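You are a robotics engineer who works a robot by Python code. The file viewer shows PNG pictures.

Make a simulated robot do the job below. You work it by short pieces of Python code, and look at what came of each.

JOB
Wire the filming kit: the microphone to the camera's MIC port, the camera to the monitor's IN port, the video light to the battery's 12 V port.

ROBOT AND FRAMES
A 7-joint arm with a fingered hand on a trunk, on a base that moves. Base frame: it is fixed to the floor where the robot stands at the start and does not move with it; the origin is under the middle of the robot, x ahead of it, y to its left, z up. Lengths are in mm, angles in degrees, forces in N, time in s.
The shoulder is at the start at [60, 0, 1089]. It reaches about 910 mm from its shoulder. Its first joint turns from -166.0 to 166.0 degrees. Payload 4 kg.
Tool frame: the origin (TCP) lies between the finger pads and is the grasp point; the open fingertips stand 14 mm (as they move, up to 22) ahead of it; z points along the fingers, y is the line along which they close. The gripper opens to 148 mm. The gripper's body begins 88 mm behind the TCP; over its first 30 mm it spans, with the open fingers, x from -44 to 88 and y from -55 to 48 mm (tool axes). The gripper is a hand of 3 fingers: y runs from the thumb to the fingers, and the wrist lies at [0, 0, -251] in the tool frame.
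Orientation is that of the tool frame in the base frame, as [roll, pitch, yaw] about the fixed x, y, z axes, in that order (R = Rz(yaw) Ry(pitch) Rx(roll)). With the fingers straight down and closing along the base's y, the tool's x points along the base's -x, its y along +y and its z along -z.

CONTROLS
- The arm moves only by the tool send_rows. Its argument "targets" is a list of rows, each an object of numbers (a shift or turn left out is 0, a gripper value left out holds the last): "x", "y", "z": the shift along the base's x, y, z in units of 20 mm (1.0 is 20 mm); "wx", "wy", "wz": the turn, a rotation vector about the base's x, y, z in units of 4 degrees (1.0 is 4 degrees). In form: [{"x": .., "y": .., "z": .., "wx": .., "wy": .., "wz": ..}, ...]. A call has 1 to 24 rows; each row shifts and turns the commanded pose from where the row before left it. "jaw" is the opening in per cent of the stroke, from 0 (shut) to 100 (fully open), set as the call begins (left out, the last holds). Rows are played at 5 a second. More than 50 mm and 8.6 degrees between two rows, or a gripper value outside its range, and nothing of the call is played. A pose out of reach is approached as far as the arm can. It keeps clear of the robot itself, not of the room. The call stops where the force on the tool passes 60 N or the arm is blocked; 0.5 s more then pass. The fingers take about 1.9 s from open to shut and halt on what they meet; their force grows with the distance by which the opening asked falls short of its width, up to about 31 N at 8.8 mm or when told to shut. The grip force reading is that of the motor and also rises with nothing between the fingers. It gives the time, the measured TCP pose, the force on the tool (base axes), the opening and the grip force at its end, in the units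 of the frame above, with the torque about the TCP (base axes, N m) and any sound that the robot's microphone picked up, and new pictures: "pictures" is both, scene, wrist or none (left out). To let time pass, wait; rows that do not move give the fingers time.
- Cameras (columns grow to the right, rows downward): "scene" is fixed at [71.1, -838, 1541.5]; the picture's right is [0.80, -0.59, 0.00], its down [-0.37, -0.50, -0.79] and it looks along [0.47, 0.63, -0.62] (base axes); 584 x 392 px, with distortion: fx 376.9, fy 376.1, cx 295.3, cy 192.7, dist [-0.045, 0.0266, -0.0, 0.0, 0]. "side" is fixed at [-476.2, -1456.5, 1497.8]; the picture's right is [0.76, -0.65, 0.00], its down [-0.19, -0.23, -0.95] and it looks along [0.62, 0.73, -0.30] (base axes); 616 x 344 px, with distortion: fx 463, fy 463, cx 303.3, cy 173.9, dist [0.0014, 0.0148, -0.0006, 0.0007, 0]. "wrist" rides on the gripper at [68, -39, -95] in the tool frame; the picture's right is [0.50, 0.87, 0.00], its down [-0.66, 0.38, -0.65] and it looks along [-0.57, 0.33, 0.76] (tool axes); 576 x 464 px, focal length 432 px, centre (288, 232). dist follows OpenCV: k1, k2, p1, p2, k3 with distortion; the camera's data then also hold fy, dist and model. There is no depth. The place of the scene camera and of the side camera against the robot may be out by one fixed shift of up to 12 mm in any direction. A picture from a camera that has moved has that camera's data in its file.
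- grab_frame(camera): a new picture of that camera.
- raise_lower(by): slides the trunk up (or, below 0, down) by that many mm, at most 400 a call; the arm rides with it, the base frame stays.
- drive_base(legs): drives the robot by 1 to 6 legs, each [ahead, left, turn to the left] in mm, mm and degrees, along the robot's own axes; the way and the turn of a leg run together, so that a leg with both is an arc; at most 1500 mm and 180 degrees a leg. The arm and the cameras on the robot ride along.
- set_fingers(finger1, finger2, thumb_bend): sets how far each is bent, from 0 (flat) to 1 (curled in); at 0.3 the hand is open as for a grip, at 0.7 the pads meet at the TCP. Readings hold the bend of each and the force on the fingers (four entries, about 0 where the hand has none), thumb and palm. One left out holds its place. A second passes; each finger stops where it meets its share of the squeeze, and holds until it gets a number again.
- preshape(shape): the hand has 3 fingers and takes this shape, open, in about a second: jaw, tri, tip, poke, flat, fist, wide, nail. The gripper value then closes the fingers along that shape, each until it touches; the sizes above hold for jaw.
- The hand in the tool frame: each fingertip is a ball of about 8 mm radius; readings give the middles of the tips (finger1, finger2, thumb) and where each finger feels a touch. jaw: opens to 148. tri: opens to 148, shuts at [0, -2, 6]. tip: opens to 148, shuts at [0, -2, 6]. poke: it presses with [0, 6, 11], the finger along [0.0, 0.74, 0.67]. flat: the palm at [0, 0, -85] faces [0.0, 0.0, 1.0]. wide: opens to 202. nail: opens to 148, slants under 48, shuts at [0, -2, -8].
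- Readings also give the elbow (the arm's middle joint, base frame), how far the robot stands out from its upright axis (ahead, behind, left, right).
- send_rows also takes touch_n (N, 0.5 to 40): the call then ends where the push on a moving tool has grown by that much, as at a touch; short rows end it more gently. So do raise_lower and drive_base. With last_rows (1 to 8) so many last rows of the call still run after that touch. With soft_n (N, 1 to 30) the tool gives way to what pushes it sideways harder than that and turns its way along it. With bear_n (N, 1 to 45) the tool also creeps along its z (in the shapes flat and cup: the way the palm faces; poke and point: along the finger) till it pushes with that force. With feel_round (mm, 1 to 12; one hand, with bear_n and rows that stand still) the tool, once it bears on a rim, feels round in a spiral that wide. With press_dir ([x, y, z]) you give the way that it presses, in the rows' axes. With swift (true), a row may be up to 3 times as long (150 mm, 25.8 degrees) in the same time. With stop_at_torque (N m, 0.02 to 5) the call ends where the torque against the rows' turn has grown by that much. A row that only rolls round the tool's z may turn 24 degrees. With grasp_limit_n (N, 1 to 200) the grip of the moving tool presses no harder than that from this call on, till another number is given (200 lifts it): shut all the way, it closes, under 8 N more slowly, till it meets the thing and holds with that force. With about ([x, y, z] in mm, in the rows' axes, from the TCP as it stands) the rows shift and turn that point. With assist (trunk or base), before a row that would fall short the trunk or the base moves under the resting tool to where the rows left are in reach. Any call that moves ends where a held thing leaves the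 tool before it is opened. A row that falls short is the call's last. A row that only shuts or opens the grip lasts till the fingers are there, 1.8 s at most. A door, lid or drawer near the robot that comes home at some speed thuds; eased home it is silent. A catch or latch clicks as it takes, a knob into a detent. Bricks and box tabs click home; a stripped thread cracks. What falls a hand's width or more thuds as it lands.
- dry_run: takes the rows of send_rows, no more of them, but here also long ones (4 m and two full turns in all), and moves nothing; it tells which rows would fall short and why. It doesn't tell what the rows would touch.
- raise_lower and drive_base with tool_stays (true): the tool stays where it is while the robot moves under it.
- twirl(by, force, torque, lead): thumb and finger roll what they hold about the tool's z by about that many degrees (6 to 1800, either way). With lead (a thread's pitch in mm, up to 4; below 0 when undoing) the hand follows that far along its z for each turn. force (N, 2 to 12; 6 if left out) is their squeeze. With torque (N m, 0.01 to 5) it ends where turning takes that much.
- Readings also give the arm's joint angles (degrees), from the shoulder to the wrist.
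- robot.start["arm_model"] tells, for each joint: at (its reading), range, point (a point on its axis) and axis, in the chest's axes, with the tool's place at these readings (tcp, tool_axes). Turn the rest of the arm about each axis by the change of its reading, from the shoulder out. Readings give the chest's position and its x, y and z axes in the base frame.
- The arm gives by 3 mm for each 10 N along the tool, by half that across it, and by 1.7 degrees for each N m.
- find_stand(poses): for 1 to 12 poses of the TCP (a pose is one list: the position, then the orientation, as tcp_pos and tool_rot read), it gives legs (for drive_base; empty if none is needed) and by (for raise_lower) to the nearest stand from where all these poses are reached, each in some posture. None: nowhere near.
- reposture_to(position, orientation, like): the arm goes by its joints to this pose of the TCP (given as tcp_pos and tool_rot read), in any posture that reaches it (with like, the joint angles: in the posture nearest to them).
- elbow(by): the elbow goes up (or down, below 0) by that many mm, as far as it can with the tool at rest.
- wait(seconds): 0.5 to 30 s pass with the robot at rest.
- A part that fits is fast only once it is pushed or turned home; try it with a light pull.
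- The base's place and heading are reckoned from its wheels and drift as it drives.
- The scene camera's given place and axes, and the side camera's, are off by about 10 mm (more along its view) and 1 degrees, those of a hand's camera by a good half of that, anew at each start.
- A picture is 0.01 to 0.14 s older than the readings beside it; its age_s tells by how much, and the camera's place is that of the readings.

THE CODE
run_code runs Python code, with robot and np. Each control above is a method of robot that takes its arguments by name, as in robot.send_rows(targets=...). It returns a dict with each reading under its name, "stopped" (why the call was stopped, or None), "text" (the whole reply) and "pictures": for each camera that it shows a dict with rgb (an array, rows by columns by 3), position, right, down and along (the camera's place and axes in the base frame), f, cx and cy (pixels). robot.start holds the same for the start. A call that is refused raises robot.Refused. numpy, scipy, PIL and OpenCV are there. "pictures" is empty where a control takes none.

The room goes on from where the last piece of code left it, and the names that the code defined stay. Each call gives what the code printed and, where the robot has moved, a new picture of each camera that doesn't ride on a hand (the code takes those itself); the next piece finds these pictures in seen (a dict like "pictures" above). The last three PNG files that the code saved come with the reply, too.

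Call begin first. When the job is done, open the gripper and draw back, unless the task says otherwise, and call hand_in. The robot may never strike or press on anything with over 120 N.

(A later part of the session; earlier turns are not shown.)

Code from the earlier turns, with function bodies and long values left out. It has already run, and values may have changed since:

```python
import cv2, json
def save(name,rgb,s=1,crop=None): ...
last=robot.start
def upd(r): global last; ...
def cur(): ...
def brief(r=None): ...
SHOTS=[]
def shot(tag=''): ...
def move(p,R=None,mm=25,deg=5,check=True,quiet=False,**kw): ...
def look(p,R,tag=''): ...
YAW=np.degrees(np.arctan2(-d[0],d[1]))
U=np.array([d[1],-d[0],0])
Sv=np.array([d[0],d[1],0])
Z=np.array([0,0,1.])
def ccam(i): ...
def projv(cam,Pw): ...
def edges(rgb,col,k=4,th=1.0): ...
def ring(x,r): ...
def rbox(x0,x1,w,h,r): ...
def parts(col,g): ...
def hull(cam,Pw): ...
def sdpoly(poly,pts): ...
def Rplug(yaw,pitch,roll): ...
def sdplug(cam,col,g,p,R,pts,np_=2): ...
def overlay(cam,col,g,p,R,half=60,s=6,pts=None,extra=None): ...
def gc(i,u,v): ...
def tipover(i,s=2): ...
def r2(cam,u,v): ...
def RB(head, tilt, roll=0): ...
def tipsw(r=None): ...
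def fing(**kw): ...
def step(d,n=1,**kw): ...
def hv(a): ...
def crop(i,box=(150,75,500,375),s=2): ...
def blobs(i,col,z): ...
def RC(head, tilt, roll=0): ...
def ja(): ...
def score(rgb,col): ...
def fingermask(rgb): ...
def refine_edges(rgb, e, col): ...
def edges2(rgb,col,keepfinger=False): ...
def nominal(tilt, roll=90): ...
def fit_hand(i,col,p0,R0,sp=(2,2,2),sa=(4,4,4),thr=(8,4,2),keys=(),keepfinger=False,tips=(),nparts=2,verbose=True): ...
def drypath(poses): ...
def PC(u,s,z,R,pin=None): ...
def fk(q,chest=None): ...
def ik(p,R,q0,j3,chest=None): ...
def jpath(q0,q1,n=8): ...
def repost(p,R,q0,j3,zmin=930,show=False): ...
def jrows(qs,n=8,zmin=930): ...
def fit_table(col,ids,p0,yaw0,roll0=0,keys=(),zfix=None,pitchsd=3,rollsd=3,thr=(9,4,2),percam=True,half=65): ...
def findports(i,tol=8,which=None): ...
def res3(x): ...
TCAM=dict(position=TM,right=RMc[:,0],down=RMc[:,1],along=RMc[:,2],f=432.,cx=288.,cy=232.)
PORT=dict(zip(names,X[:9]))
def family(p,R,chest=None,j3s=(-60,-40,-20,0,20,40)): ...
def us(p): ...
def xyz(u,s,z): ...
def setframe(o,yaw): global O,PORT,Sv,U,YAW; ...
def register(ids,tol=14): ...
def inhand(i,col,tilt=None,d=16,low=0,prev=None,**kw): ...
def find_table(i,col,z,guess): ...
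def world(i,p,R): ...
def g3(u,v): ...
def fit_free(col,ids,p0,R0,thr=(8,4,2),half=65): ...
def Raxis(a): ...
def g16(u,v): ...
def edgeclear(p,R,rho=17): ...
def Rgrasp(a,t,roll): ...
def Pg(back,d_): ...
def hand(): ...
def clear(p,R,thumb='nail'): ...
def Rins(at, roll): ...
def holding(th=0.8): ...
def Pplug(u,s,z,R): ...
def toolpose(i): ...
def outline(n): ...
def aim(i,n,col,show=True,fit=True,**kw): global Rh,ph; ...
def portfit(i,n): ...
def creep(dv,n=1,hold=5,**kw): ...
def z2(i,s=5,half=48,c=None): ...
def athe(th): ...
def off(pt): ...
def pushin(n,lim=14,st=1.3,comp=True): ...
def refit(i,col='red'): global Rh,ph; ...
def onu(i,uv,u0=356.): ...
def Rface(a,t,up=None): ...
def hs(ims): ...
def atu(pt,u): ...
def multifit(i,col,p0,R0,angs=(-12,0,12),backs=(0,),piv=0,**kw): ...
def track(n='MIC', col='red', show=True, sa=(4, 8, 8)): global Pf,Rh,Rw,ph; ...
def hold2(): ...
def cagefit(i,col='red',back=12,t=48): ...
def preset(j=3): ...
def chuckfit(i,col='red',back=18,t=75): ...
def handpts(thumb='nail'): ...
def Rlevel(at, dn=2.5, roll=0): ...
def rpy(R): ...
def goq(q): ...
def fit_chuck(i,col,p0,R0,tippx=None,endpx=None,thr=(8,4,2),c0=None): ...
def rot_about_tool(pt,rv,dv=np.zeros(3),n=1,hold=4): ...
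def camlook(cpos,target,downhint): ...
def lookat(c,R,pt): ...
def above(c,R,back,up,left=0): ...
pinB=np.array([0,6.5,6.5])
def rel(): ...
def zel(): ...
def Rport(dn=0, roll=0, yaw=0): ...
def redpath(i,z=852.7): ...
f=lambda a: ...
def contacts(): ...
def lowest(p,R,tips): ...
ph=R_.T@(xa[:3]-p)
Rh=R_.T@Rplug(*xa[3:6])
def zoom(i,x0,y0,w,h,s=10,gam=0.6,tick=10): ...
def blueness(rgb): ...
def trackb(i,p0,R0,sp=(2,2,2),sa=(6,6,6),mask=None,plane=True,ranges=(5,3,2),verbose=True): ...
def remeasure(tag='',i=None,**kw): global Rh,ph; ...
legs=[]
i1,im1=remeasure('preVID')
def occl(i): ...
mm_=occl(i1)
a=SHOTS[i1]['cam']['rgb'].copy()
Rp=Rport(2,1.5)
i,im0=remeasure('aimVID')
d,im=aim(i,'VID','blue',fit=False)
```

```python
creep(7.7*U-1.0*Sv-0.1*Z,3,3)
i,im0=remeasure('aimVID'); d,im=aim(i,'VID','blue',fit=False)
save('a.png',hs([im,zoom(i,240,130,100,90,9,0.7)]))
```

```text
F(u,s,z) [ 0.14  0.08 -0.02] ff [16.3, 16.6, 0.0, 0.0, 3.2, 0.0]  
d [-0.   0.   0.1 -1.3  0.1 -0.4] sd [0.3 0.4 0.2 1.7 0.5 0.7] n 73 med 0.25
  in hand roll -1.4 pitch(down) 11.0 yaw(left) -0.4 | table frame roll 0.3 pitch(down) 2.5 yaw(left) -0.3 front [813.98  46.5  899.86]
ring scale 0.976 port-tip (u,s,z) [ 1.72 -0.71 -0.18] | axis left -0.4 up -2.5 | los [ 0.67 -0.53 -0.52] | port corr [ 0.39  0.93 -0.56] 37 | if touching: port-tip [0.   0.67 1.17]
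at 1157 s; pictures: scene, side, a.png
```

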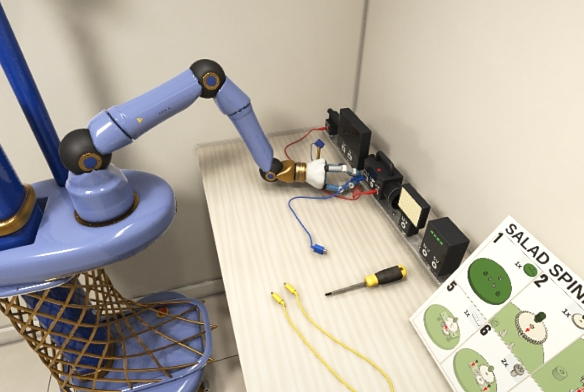

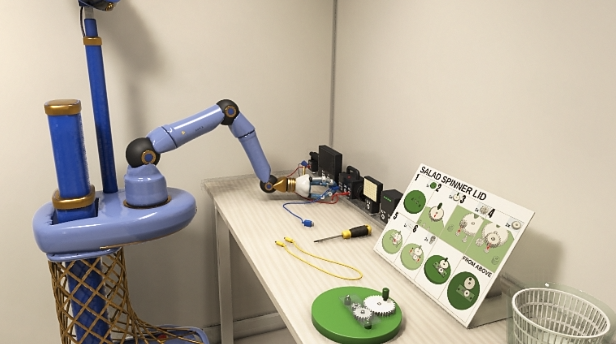

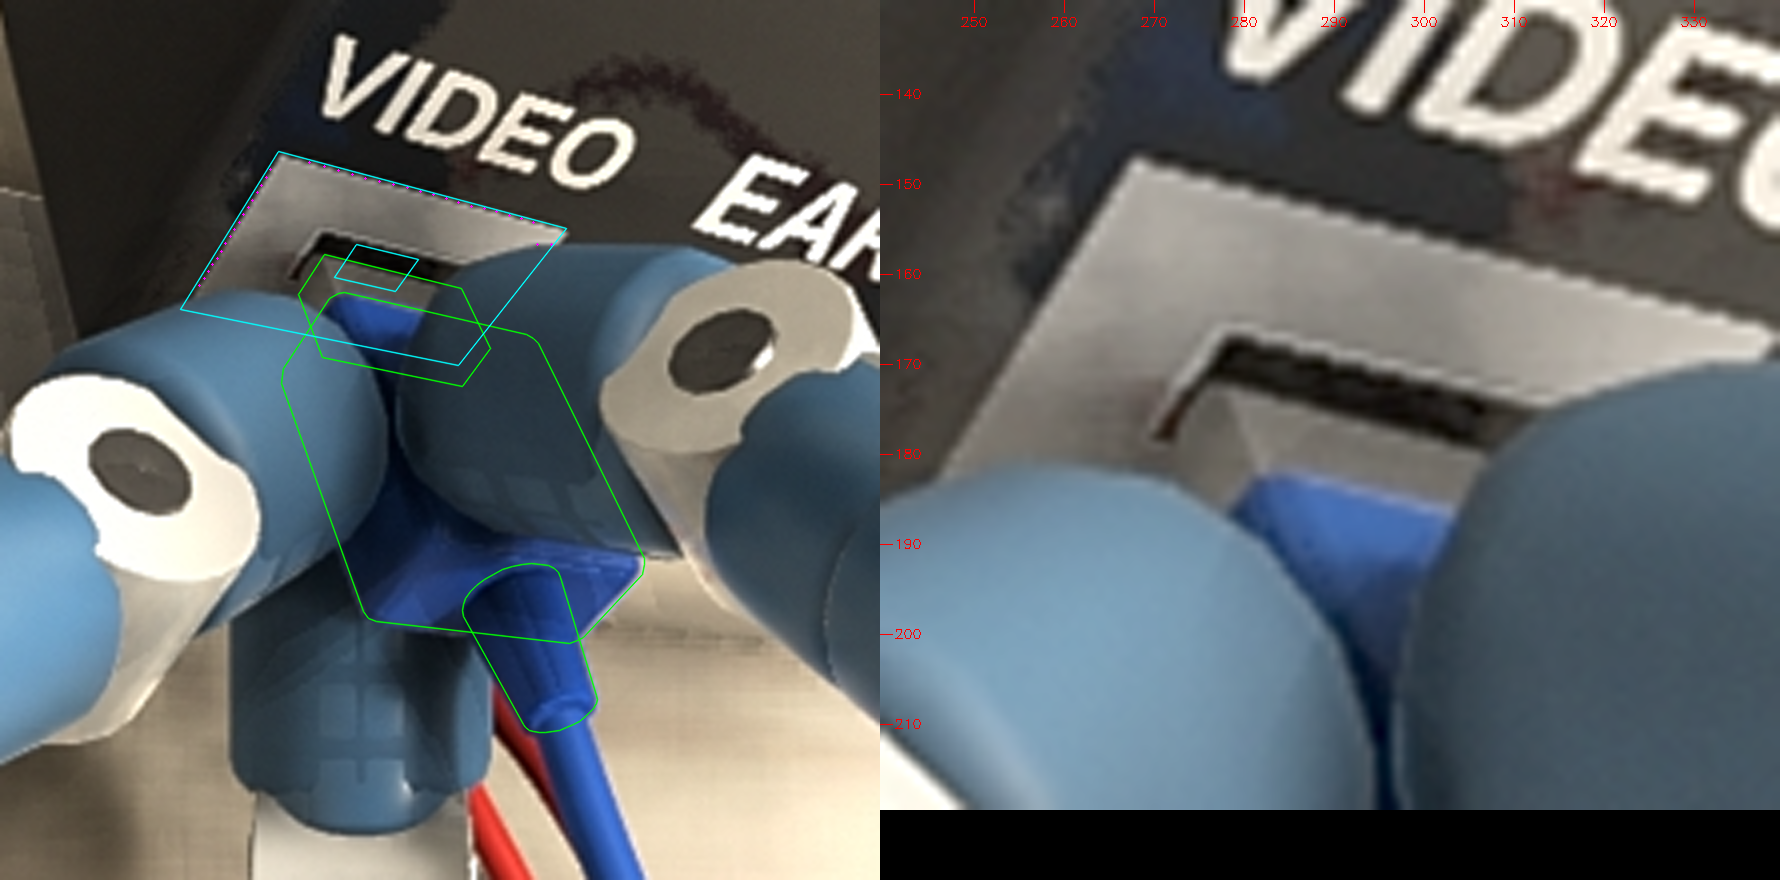

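```python
creep(1.3*U-0.7*Sv,1,3)
r=pushin(7,lim=9,st=1.3)
i,im0=remeasure('inVID'); contacts(); hand()
save('a.png',hs([im0,zoom(i,240,130,100,90,9,0.7)]))
```

```text
F(u,s,z) [ 0.21 -0.03  0.12] ff [16.8, 16.3, 0.0, 0.0, 3.4, 0.0]  
F(u,s,z) [-1.64  0.26  1.06] ff [17.1, 16.9, 0.0, 0.0, 3.5, 0.0]  
F(u,s,z) [-2.24  0.27 -0.37] ff [16.9, 17.3, 0.1, 0.1, 3.7, 0.1]  
F(u,s,z) [-3.2   0.91 -0.02] ff [17.2, 17.6, 0.0, 0.1, 3.8, 0.0]  
F(u,s,z) [-5.38  0.56 -0.45] ff [17.6, 18.1, 0.1, 0.1, 3.8, 0.0]  
F(u,s,z) [-6.62  0.67 -0.11] ff [17.5, 17.8, 0.0, 0.0, 5.2, 0.0]  
F(u,s,z) [-7.91  1.48  0.01] ff [18.0, 17.9, 0.0, 0.1, 5.3, 0.0]  
F(u,s,z) [-9.31  1.89 -0.01] ff [18.0, 18.0, 0.0, 0.0, 5.3, 0.1]  
d [-1.  -0.8  0.  -0.4 -0.9 -2.1] sd [0.3 0.4 0.3 1.9 0.6 0.7] n 71 med 0.25
  in hand roll -2.0 pitch(down) 13.1 yaw(left) -1.4 | table frame roll -0.1 pitch(down) 1.7 yaw(left) -2.8 front [821.16  45.04 900.9 ]
f1 tip in plug frame [-17.58   4.51   9.81] touch [-16.94   5.03   5.5 ]
f2 tip in plug frame [-16.16   6.07  -9.49] touch [-17.34   4.88  -5.7 ]
tips [[10.0, 6.1, 4.4], [-9.3, 4.6, 5.9], [0.0, -6.5, 5.1]] ff [18.0, 18.0, 0.0, 0.0, 5.3, 0.1] touch [[5.7, 5.5, 5.0], [-5.5, 6.0, 5.0], [0.2, -0.6, 7.2]]
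at 1166 s; pictures: scene, side, a.png
```

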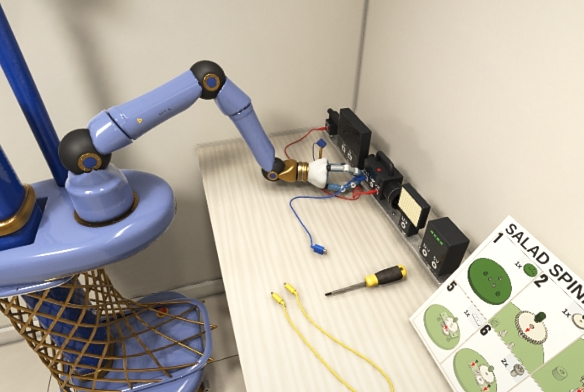

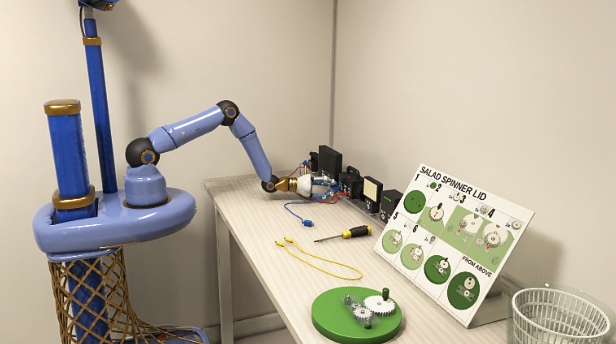

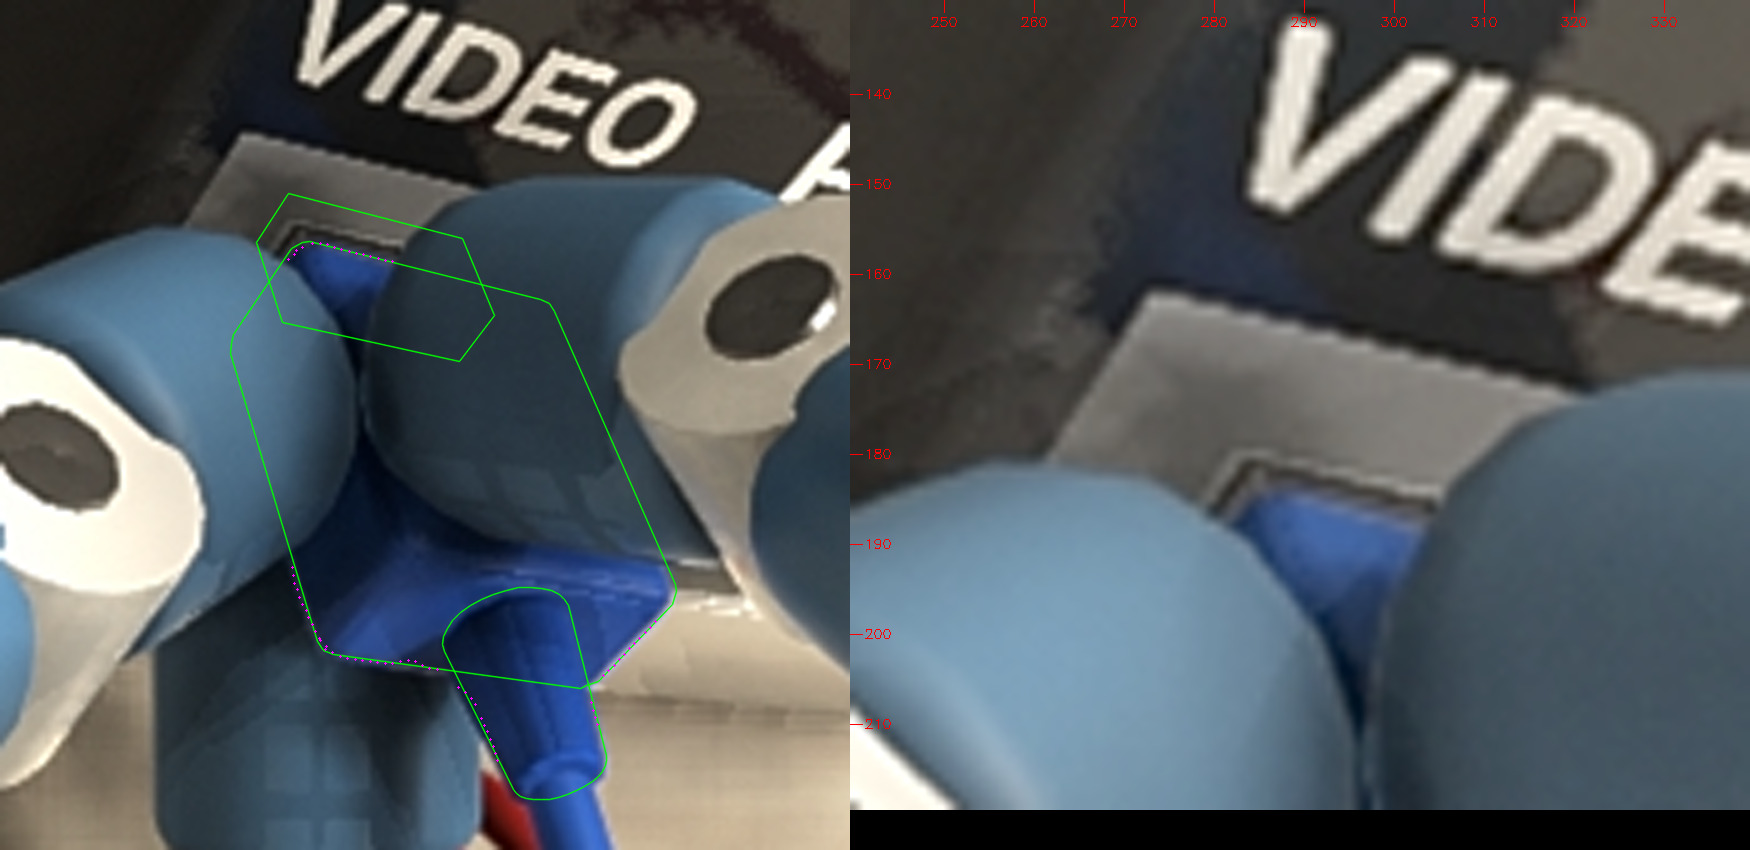

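```python
def pushsnap(n,lim,st=1.2,comp=0.0):
    lat=np.zeros(3)
    for k in range(n):
        r=creep(st*U+lat,1,3)
        mf=np.array(r.get('mean force',r['ft_force'])); l=mf-U*(mf@U); lat=np.clip(l*comp,-.5,.5)
        if 'sound' in r or 'snap' in r['text'] or 'click' in r['text']: print('SOUND',[l for l in r['text'].split('\n') if 'sound' in l]); break
        if mf@U<-lim or r['stopped']: break
    return r
r=pushsnap(7,18)
i,im0=remeasure('inVID2'); contacts(); hand()
save('a.png',hs([im0,zoom(i,240,130,100,90,9,0.7)]))
```

```text
F(u,s,z) [-11.05   2.04  -0.86] ff [17.8, 18.4, 0.1, 0.0, 5.6, 0.1]  
F(u,s,z) [-12.1    1.8    0.06] ff [18.3, 18.5, 0.0, 0.1, 5.2, 0.0]  
F(u,s,z) [-10.45   2.29  -0.99] ff [17.5, 18.4, 0.0, 0.1, 5.4, 0.0]  
F(u,s,z) [-10.1    1.69  -0.86] ff [17.3, 18.1, 0.1, 0.0, 4.9, 0.1]  ['heard: snap']
SOUND []
d [ 0.1 -0.7 -0.4  0.3  0.  -0.8] sd [0.3 0.4 0.3 1.9 0.6 0.7] n 66 med 0.27
  in hand roll -1.7 pitch(down) 13.9 yaw(left) -1.4 | table frame roll 0.2 pitch(down) 1.7 yaw(left) -3.5 front [823.42  44.94 900.08]
f1 tip in plug frame [-17.77   4.99  10.19] touch [-17.17   5.12   4.67]
f2 tip in plug frame [-17.39   6.57  -9.79] touch [-17.17   6.23  -5.9 ]
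tips [[10.0, 6.1, 4.4], [-10.0, 4.8, 4.9], [0.0, -6.5, 5.1]] ff [17.3, 18.1, 0.1, 0.0, 4.9, 0.1] touch [[4.5, 5.9, 5.1], [-6.1, 5.0, 5.1], [-0.1, -1.4, 6.7]]
at 1169 s; pictures: scene, side, a.png
```

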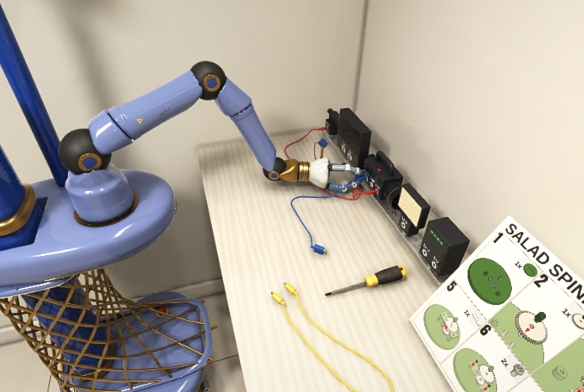

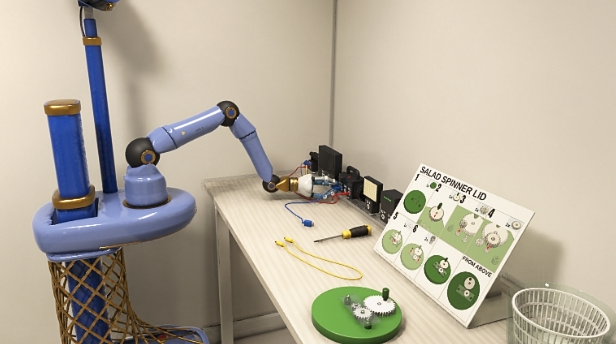

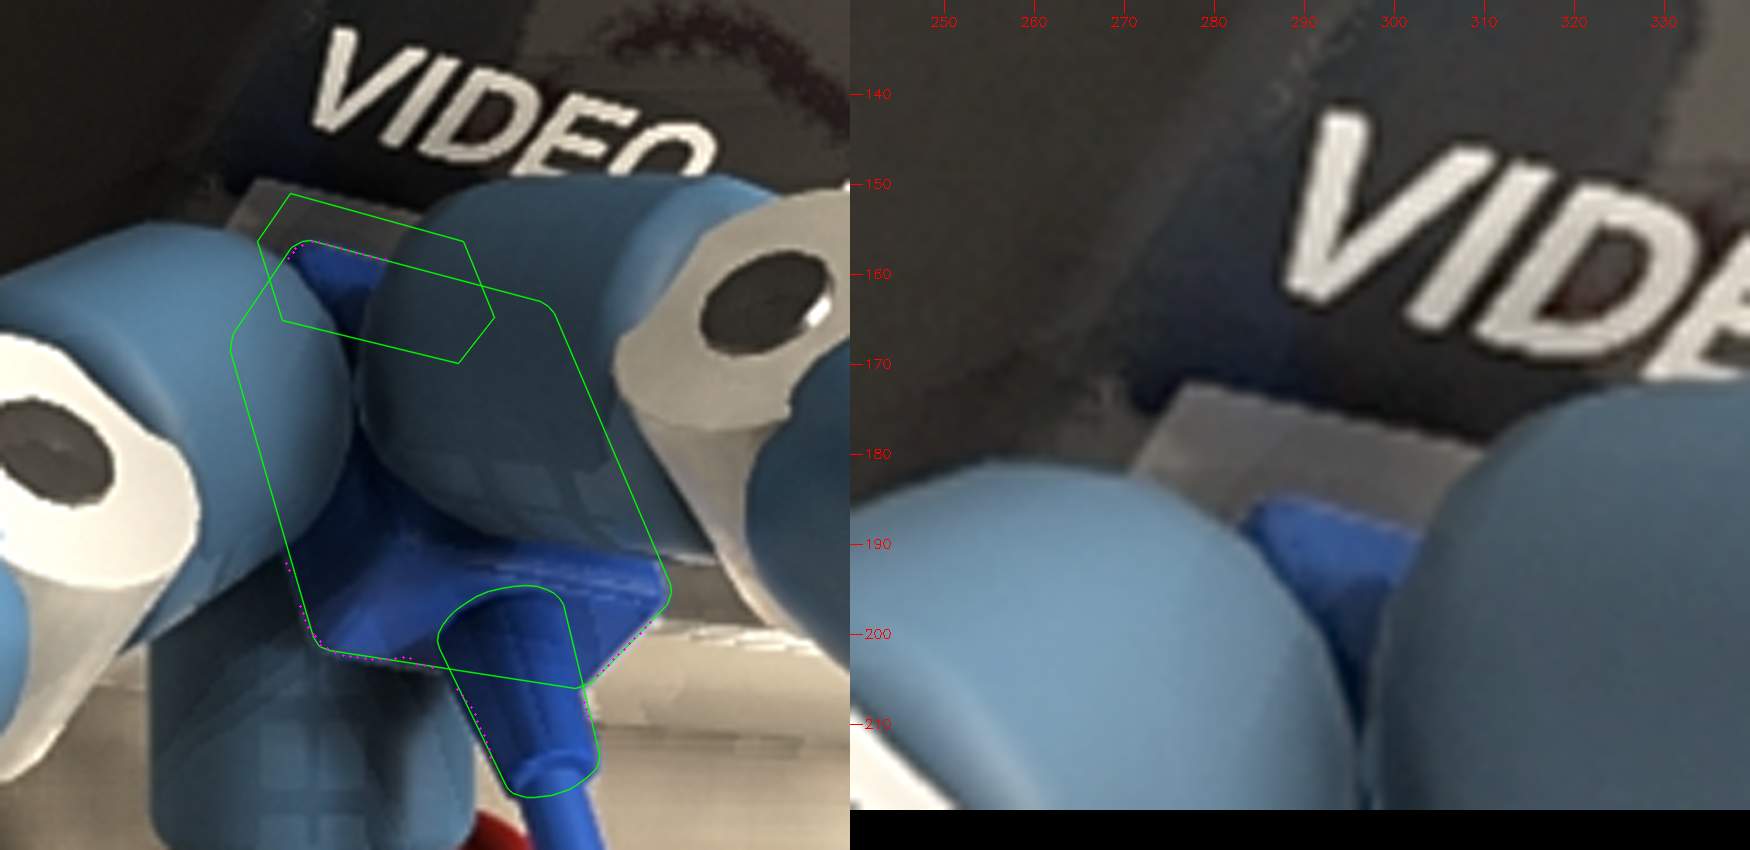

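```python
r=pushsnap(3,15,st=1.0)
i,im0=remeasure('homeVID')
for k in range(8):
    r=creep(-1.6*U-0.15*Sv,1,3)
    if np.array(r['mean force'])@U>2.0: break
i,im1=remeasure('pullVID')
save('a.png',hs([im0,im1]))
```

```text
F(u,s,z) [-12.19   2.17  -0.84] ff [17.7, 18.5, 0.1, 0.0, 5.3, 0.0]  
F(u,s,z) [-13.01   1.41  -0.42] ff [18.1, 18.5, 0.0, 0.1, 5.0, 0.1]  
F(u,s,z) [-15.16   1.    -0.12] ff [18.5, 18.7, 0.0, 0.0, 5.0, 0.0]  
d [-0.5  0.   0.2  0.7 -1.4  1.6] sd [0.3 0.4 0.3 2.  0.7 0.7] n 70 med 0.23
  in hand roll -1.3 pitch(down) 12.2 yaw(left) -2.8 | table frame roll 1.0 pitch(down) 0.3 yaw(left) -1.8 front [826.48  43.97 898.8 ]
F(u,s,z) [-13.27   1.28  -0.72] ff [18.5, 18.7, 0.1, 0.1, 4.5, 0.0]  
F(u,s,z) [-9.14  0.92 -0.67] ff [18.0, 18.3, 0.1, 0.1, 4.1, 0.0]  
F(u,s,z) [-6.11  0.77 -0.56] ff [17.9, 18.3, 0.0, 0.0, 3.7, 0.1]  
F(u,s,z) [-4.32  0.39 -0.64] ff [17.4, 18.1, 0.0, 0.0, 3.8, 0.0]  
F(u,s,z) [1.52 0.88 0.53] ff [16.7, 16.3, 0.0, 0.1, 3.9, 0.1]  
F(u,s,z) [ 5.04  1.02 -0.13] ff [15.7, 16.1, 0.1, 0.0, 3.9, 0.0]  
d [ 1.9  0.5 -0.1 -0.1  0.4  1.9] sd [0.3 0.3 0.2 1.9 0.6 0.7] n 65 med 0.19
  in hand roll -1.3 pitch(down) 10.3 yaw(left) -2.3 | table frame roll 0.8 pitch(down) 0.7 yaw(left) 0.2 front [824.69  43.42 898.96]
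at 1180 s; pictures: scene, side, a.png
```

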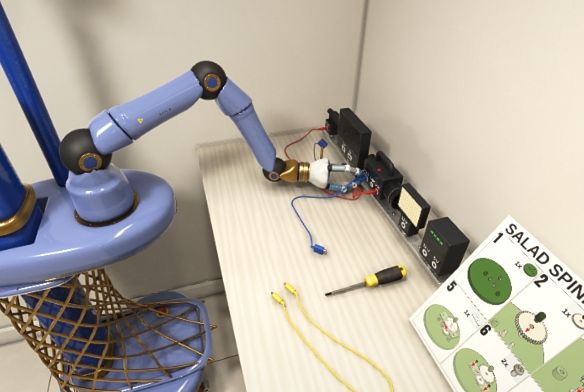

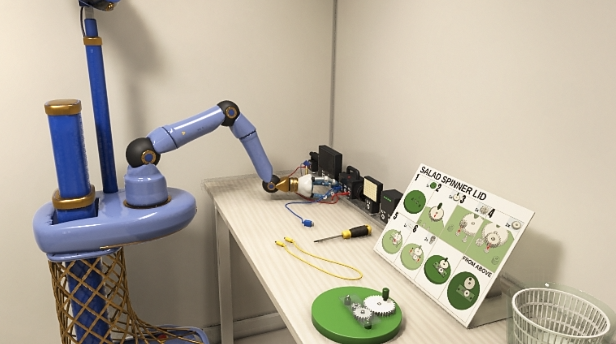

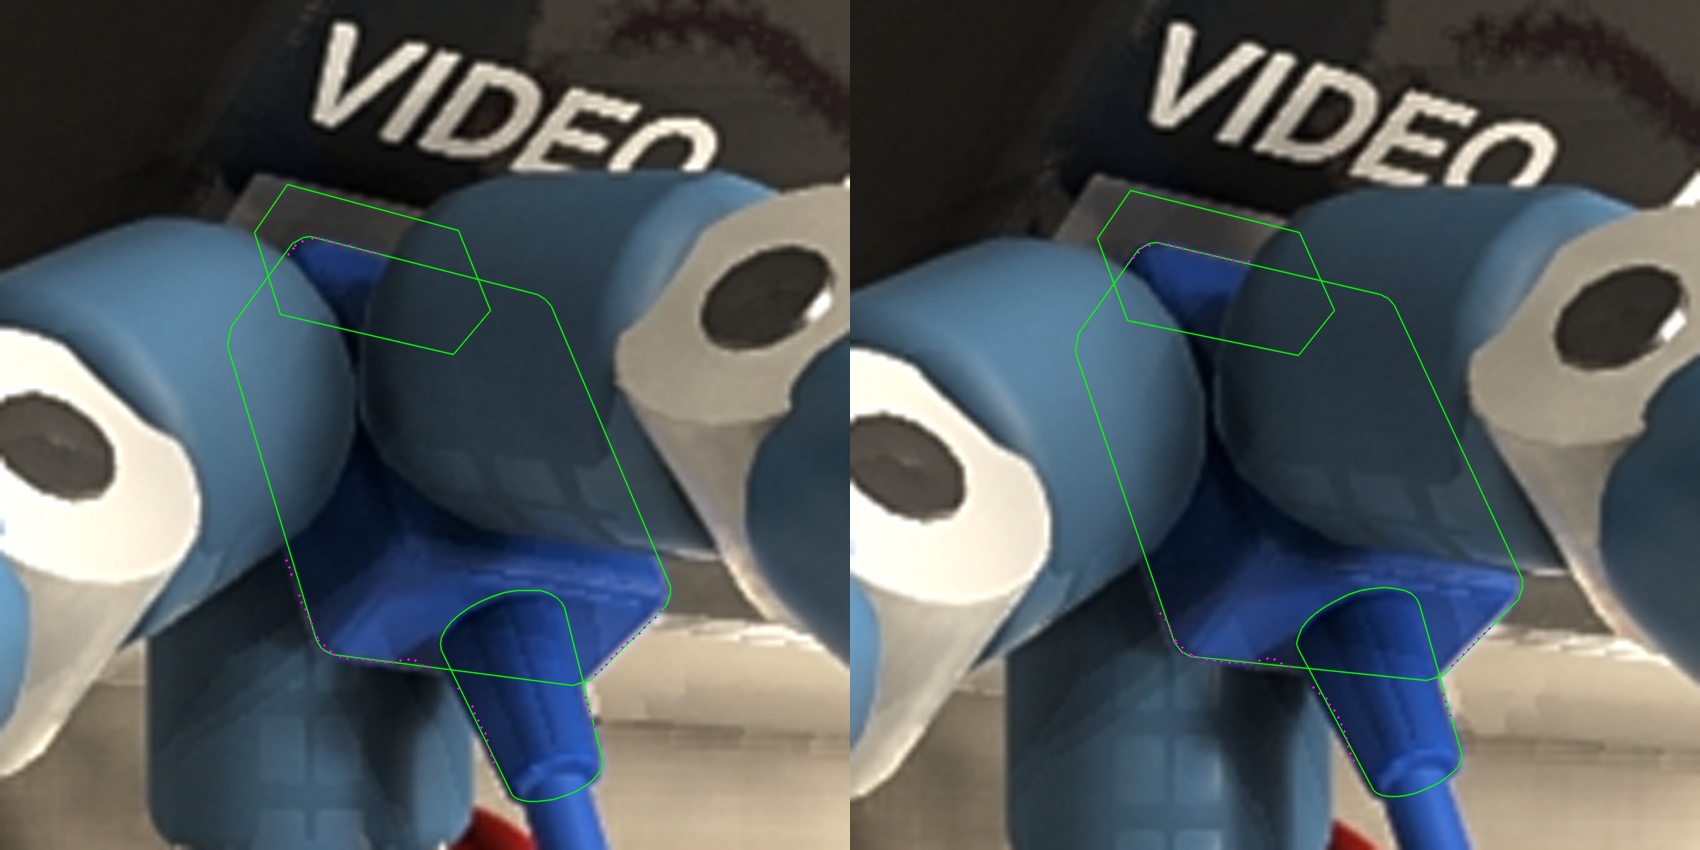

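```python
creep(3.0*U,2,3); r=pushsnap(5,11,st=1.3)
creep(-3.5*U,2,3)
upd(robot.send_rows(targets=[{}]*5,jaw=12)); brief(); hand()
p,R=cur()
creep(-R[:,2]*8+Sv*1,2,2,touch_n=3); hand()
creep(-R[:,2]*14+Sv*6,3,2,touch_n=3); hand()
i=shot('offVID'); save('a.png',SHOTS[i]['cam']['rgb'],2)
```

```text
F(u,s,z) [-1.76  1.4   0.6 ] ff [16.6, 16.5, 0.0, 0.1, 4.4, 0.0]  
F(u,s,z) [-4.19  1.54 -0.97] ff [16.4, 17.2, 0.0, 0.1, 4.7, 0.0]  
F(u,s,z) [-5.12  1.56  0.3 ] ff [17.0, 16.9, 0.0, 0.0, 4.6, 0.0]  
F(u,s,z) [-10.     1.1   -0.07] ff [17.5, 17.5, 0.0, 0.0, 4.1, 0.1]  
F(u,s,z) [-12.31   1.08  -0.96] ff [17.4, 18.3, 0.1, 0.1, 4.1, 0.0]  
F(u,s,z) [-5.37  1.28 -1.4 ] ff [16.2, 17.5, 0.0, 0.0, 4.0, 0.1]  
t 1190.3 p [779.7, -203.5, 901.2] rot [-169.1, -86.6, -48.9] F [0.2, 0.2, 0.2] T [0.03, 0.04, 0.01] w 17.5 g 0.1 stop None
tips [[13.3, 7.8, 5.5], [-13.3, 9.5, 5.5], [0.3, -15.7, 6.3]] ff [0.0, 0.1, 0.1, 0.0, 0.1, 0.0] touch None
F(u,s,z) [-0.37 -0.3  -0.13] ff [0.0, 0.0, 0.0, 0.1, 0.1, 0.0]  
tips [[13.3, 7.8, 5.5], [-13.3, 9.5, 5.5], [0.3, -15.7, 6.3]] ff [0.0, 0.0, 0.0, 0.1, 0.1, 0.0] touch None
F(u,s,z) [-0.62  0.34 -0.25] ff [0.0, 0.0, 0.0, 0.1, 0.0, 0.0]  
tips [[13.3, 7.8, 5.5], [-13.3, 9.5, 5.5], [0.3, -15.7, 6.3]] ff [0.0, 0.0, 0.0, 0.1, 0.0, 0.0] touch None
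at 1193 s; pictures: scene, side, a.png
```

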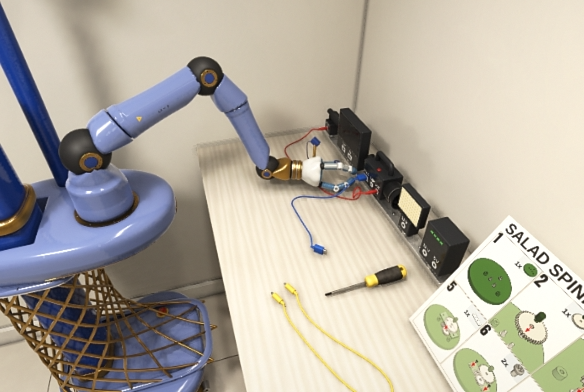

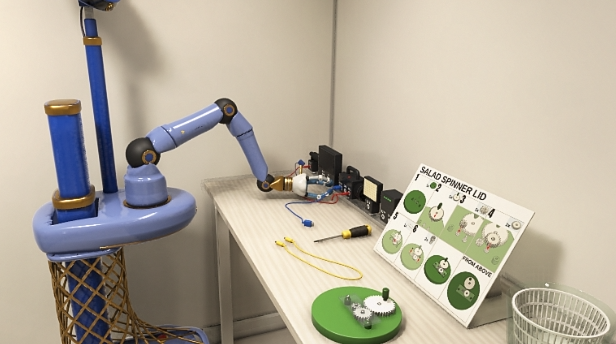

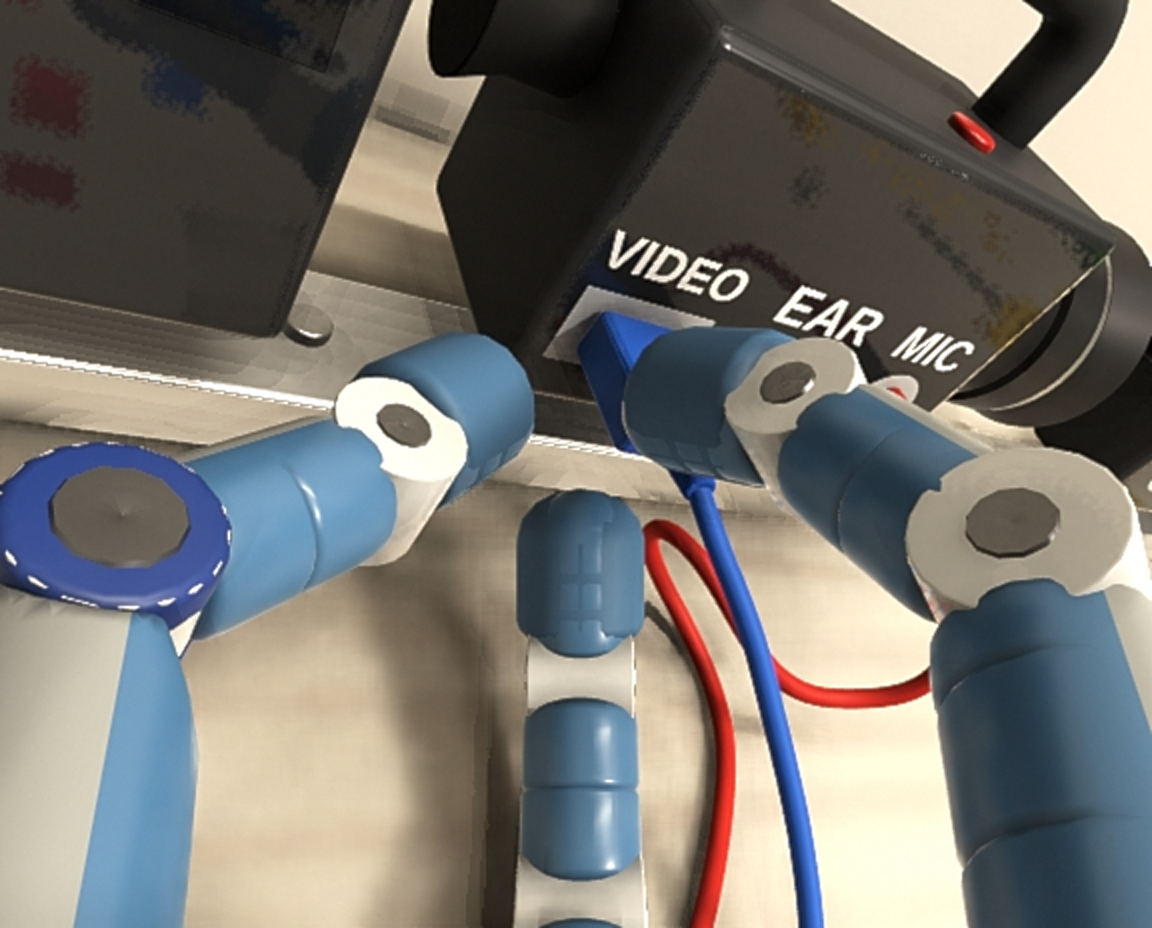

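```python
creep(Sv*22+Z*4-U*2,3,1,touch_n=3)
p,R=cur(); move(p+Z*40+Sv*8,R,mm=12,touch_n=3)
upd(robot.wait(seconds=0.5))
i=shot('VID done'); ja()
a,b,ims=fit_free('blue',[i],PORT['VID'],Rplug(YAW,0,0))
save('a.png',hs([SHOTS[i]['cam']['rgb']]+ims),1.6)
```

```text
F(u,s,z) [0.41 0.03 0.  ] ff [0.1, 0.0, 0.1, 0.0, 0.0, 0.0]  
t 1196.0 p [773.7, -156.5, 946.4] rot [-168.9, -86.6, -49.1] F [-0.6, 0.2, 0.0] T [0.02, -0.02, 0.0] w 17.5 g 0.0 stop None
J [-22.0, 57.2, -14.1, 101.2, -143.0, 61.7, -92.9] elbow [ 381.93  205.   1239.65]
blue us [824.73  44.73 900.37] head -20.0 droop 1.8 off [-0. -0.  0.] n [105]
at 1197 s; pictures: scene, side, a.png
```

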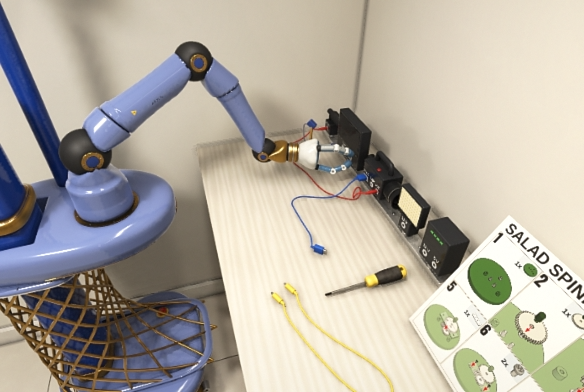

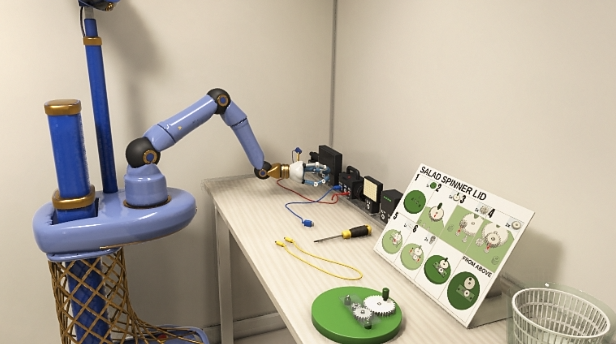

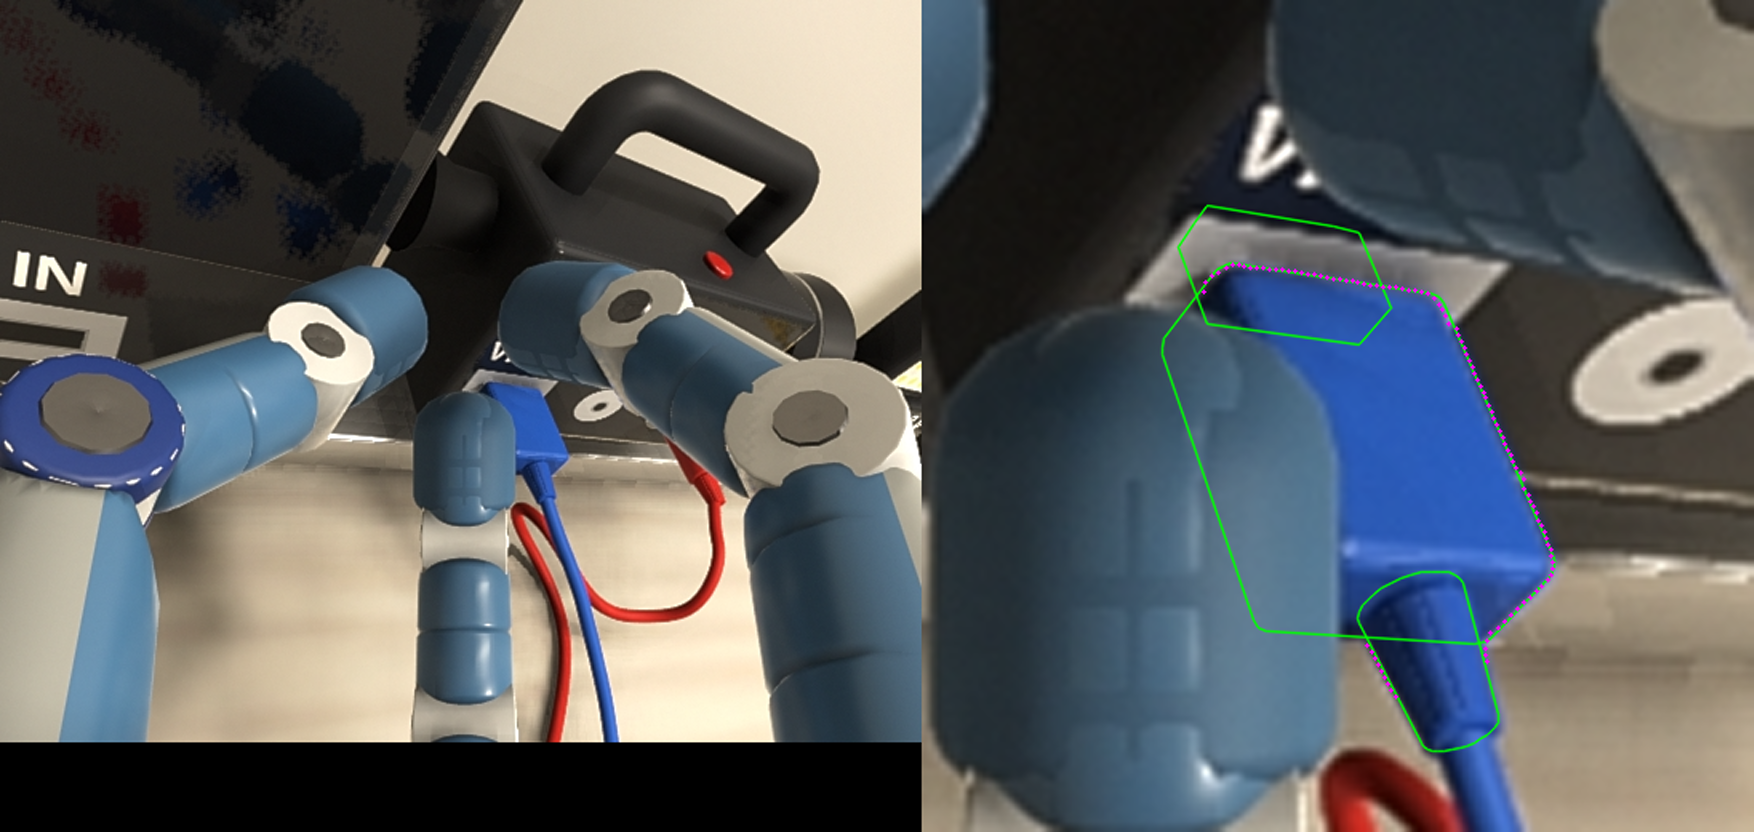

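```python
cB=xyz(612.7,-169,861); hB=-68.9
for t,dz in((55,50),(60,0)):
    R=RC(hB+3,t,0); p=cB-hv(hB)*17+Z*dz-R@pinB
    for j3 in(0,20,40,60):
        q,e=ik(p,R,[30,50,j3,125,-110,50,-100],j3); print(t,j3,q.round(0),round(e,1),us(fk(q)[2][3]).round(0))
```

```text
55 0 [  16.   34.    0.  123. -134.   37.  -20.] 0.0 [ 307.   40. 1347.]
55 20 [  33.   36.   20.  123. -131.   44.  -31.] 0.0 [ 292.  -13. 1341.]
55 40 [  49.   42.   40.  123. -130.   54.  -41.] 0.0 [ 274.  -72. 1321.]
55 60 [  64.   55.   60.  123. -132.   67.  -55.] 0.0 [ 250. -145. 1267.]
60 0 [  15.   44.    0.  123. -142.   50.   -9.] 0.0 [ 350.   32. 1303.]
60 20 [  32.   47.   20.  123. -141.   58.  -22.] 0.0 [ 330.  -35. 1294.]
60 40 [  49.   54.   40.  123. -143.   68.  -36.] 0.0 [ 303. -107. 1261.]
60 60 [  65.   71.   60.  123. -149.   80.  -55.] 0.0 [ 263. -182. 1180.]
at 1197 s; pictures: none, as the robot has not moved
```

```python
def plan(poses,q0=None,show=True):
    q=np.array(last['joint angles'] if q0 is None else q0,float); qs=[q]
    for p,R,j3 in poses:
        q,e=ik(p,R,q,j3); qs.append(q)
        if show: print(q.round(0),'err',round(e,1),'elbow',us(fk(q)[2][3]).round(0))
    if show:
        for a,b in zip(qs,qs[1:]):
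            for f in(.33,.66,1):
                pm,Rm,_=fk(a+(b-a)*f); print('   ',us(pm).round(0),clear(pm,Rm,'jaw'))
    return qs[1:]
p,R=cur(); move(p-U*50+Z*25,R)
upd(robot.send_rows(targets=[{}]*3,jaw=30,grasp_limit_n=200))
R0=RC(hB+3,52,0); R1=RC(hB+3,52,-22)
def above2(c,h,R,back,up,left=0): return c-hv(h)*back+Z*up+hv(h+90)*left-R@pinB
c=cB-hv(hB)*13
qs=plan([(xyz(680,-20,980),RC(-35,58,-45),0),(above2(c,hB,R1,32,48,3),R1,20)])
assert all(abs(q[4])<160 for q in qs)
for q in qs: goq(q)
upd(robot.wait(seconds=0.5)); ids=[shot('bB')]
ids.append(look(above2(c,hB,R0,35,42,-5),R0,'bB'))
x,ims=fit_table('blue',ids,cB,hB,92,zfix=861.2,rollsd=20,thr=(25,12,6,3,2))
save('a.png',hs([SHOTS[i]['cam']['rgb'] for i in ids]),1.6); save('b.png',hs(ims))
```

```text
t 1197.6 p [725.2, -139.4, 970.6] rot [-169.0, -86.6, -48.8] F [0.7, -0.2, -0.4] T [-0.01, 0.0, -0.01] w 17.5 g 0.1 stop None
[  -5.   35.    0.  117. -122.   50.  -75.] err 0.0 elbow [ 320.  116. 1343.]
[  23.   38.   20.  118. -106.   56.  -61.] err 0.0 elbow [ 319.   18. 1331.]
    [719.  50. 974.] face 77 th tip, table 59 f1 kn, wall 243 wrist
    [701.  10. 976.] face 92 th tip, table 65 f1 kn, wall 261 wrist
    [680. -20. 980.] face 111 th tip, table 76 f1 kn, wall 280 wrist
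    [653. -62. 957.] face 138 th tip, table 59 f1 kn, wall 305 wrist
    [622. -98. 936.] face 165 th kn, table 45 f1 kn, wall 330 wrist
    [ 588. -129.  917.] face 198 th kn, table 34 f1 tip, wall 356 wrist
t 1199.8 p [637.2, -237.4, 980.1] rot [-122.2, -45.0, -124.8] F [-0.1, 0.5, -0.1] T [-0.01, 0.0, -0.01] w 44.3 g 0.0 stop None
J [-5.7, 34.9, -1.3, 117.1, -121.6, 49.5, -74.9] elbow [ 318.92  120.18 1343.15]
t 1201.2 p [514.6, -311.2, 916.1] rot [-128.0, -22.1, -155.7] F [-0.2, -0.9, -0.2] T [0.04, -0.02, 0.0] w 44.3 g 0.0 stop None
J [21.5, 38.0, 18.3, 118.1, -105.9, 54.6, -61.1] elbow [ 316.78   21.79 1331.15]
t 1203.3 p [505.7, -314.3, 912.6] rot [-128.1, 0.1, -156.0] F [0.0, -0.3, 0.0] T [0.0, 0.03, -0.03] w 44.3 g 0.1 stop None
309 [33.1, 33.3, 21.7, 127.2, -128.3, 43.7, -30.9] [64.9, 78.5, 1087.9]
blue p [ 524.93 -354.72  861.07] us [ 610.75 -166.66  861.02] ypr [-64.17   0.5   88.83] {} med 0.16 n 299
at 1204 s; pictures: scene, side, a.png, b.png
```

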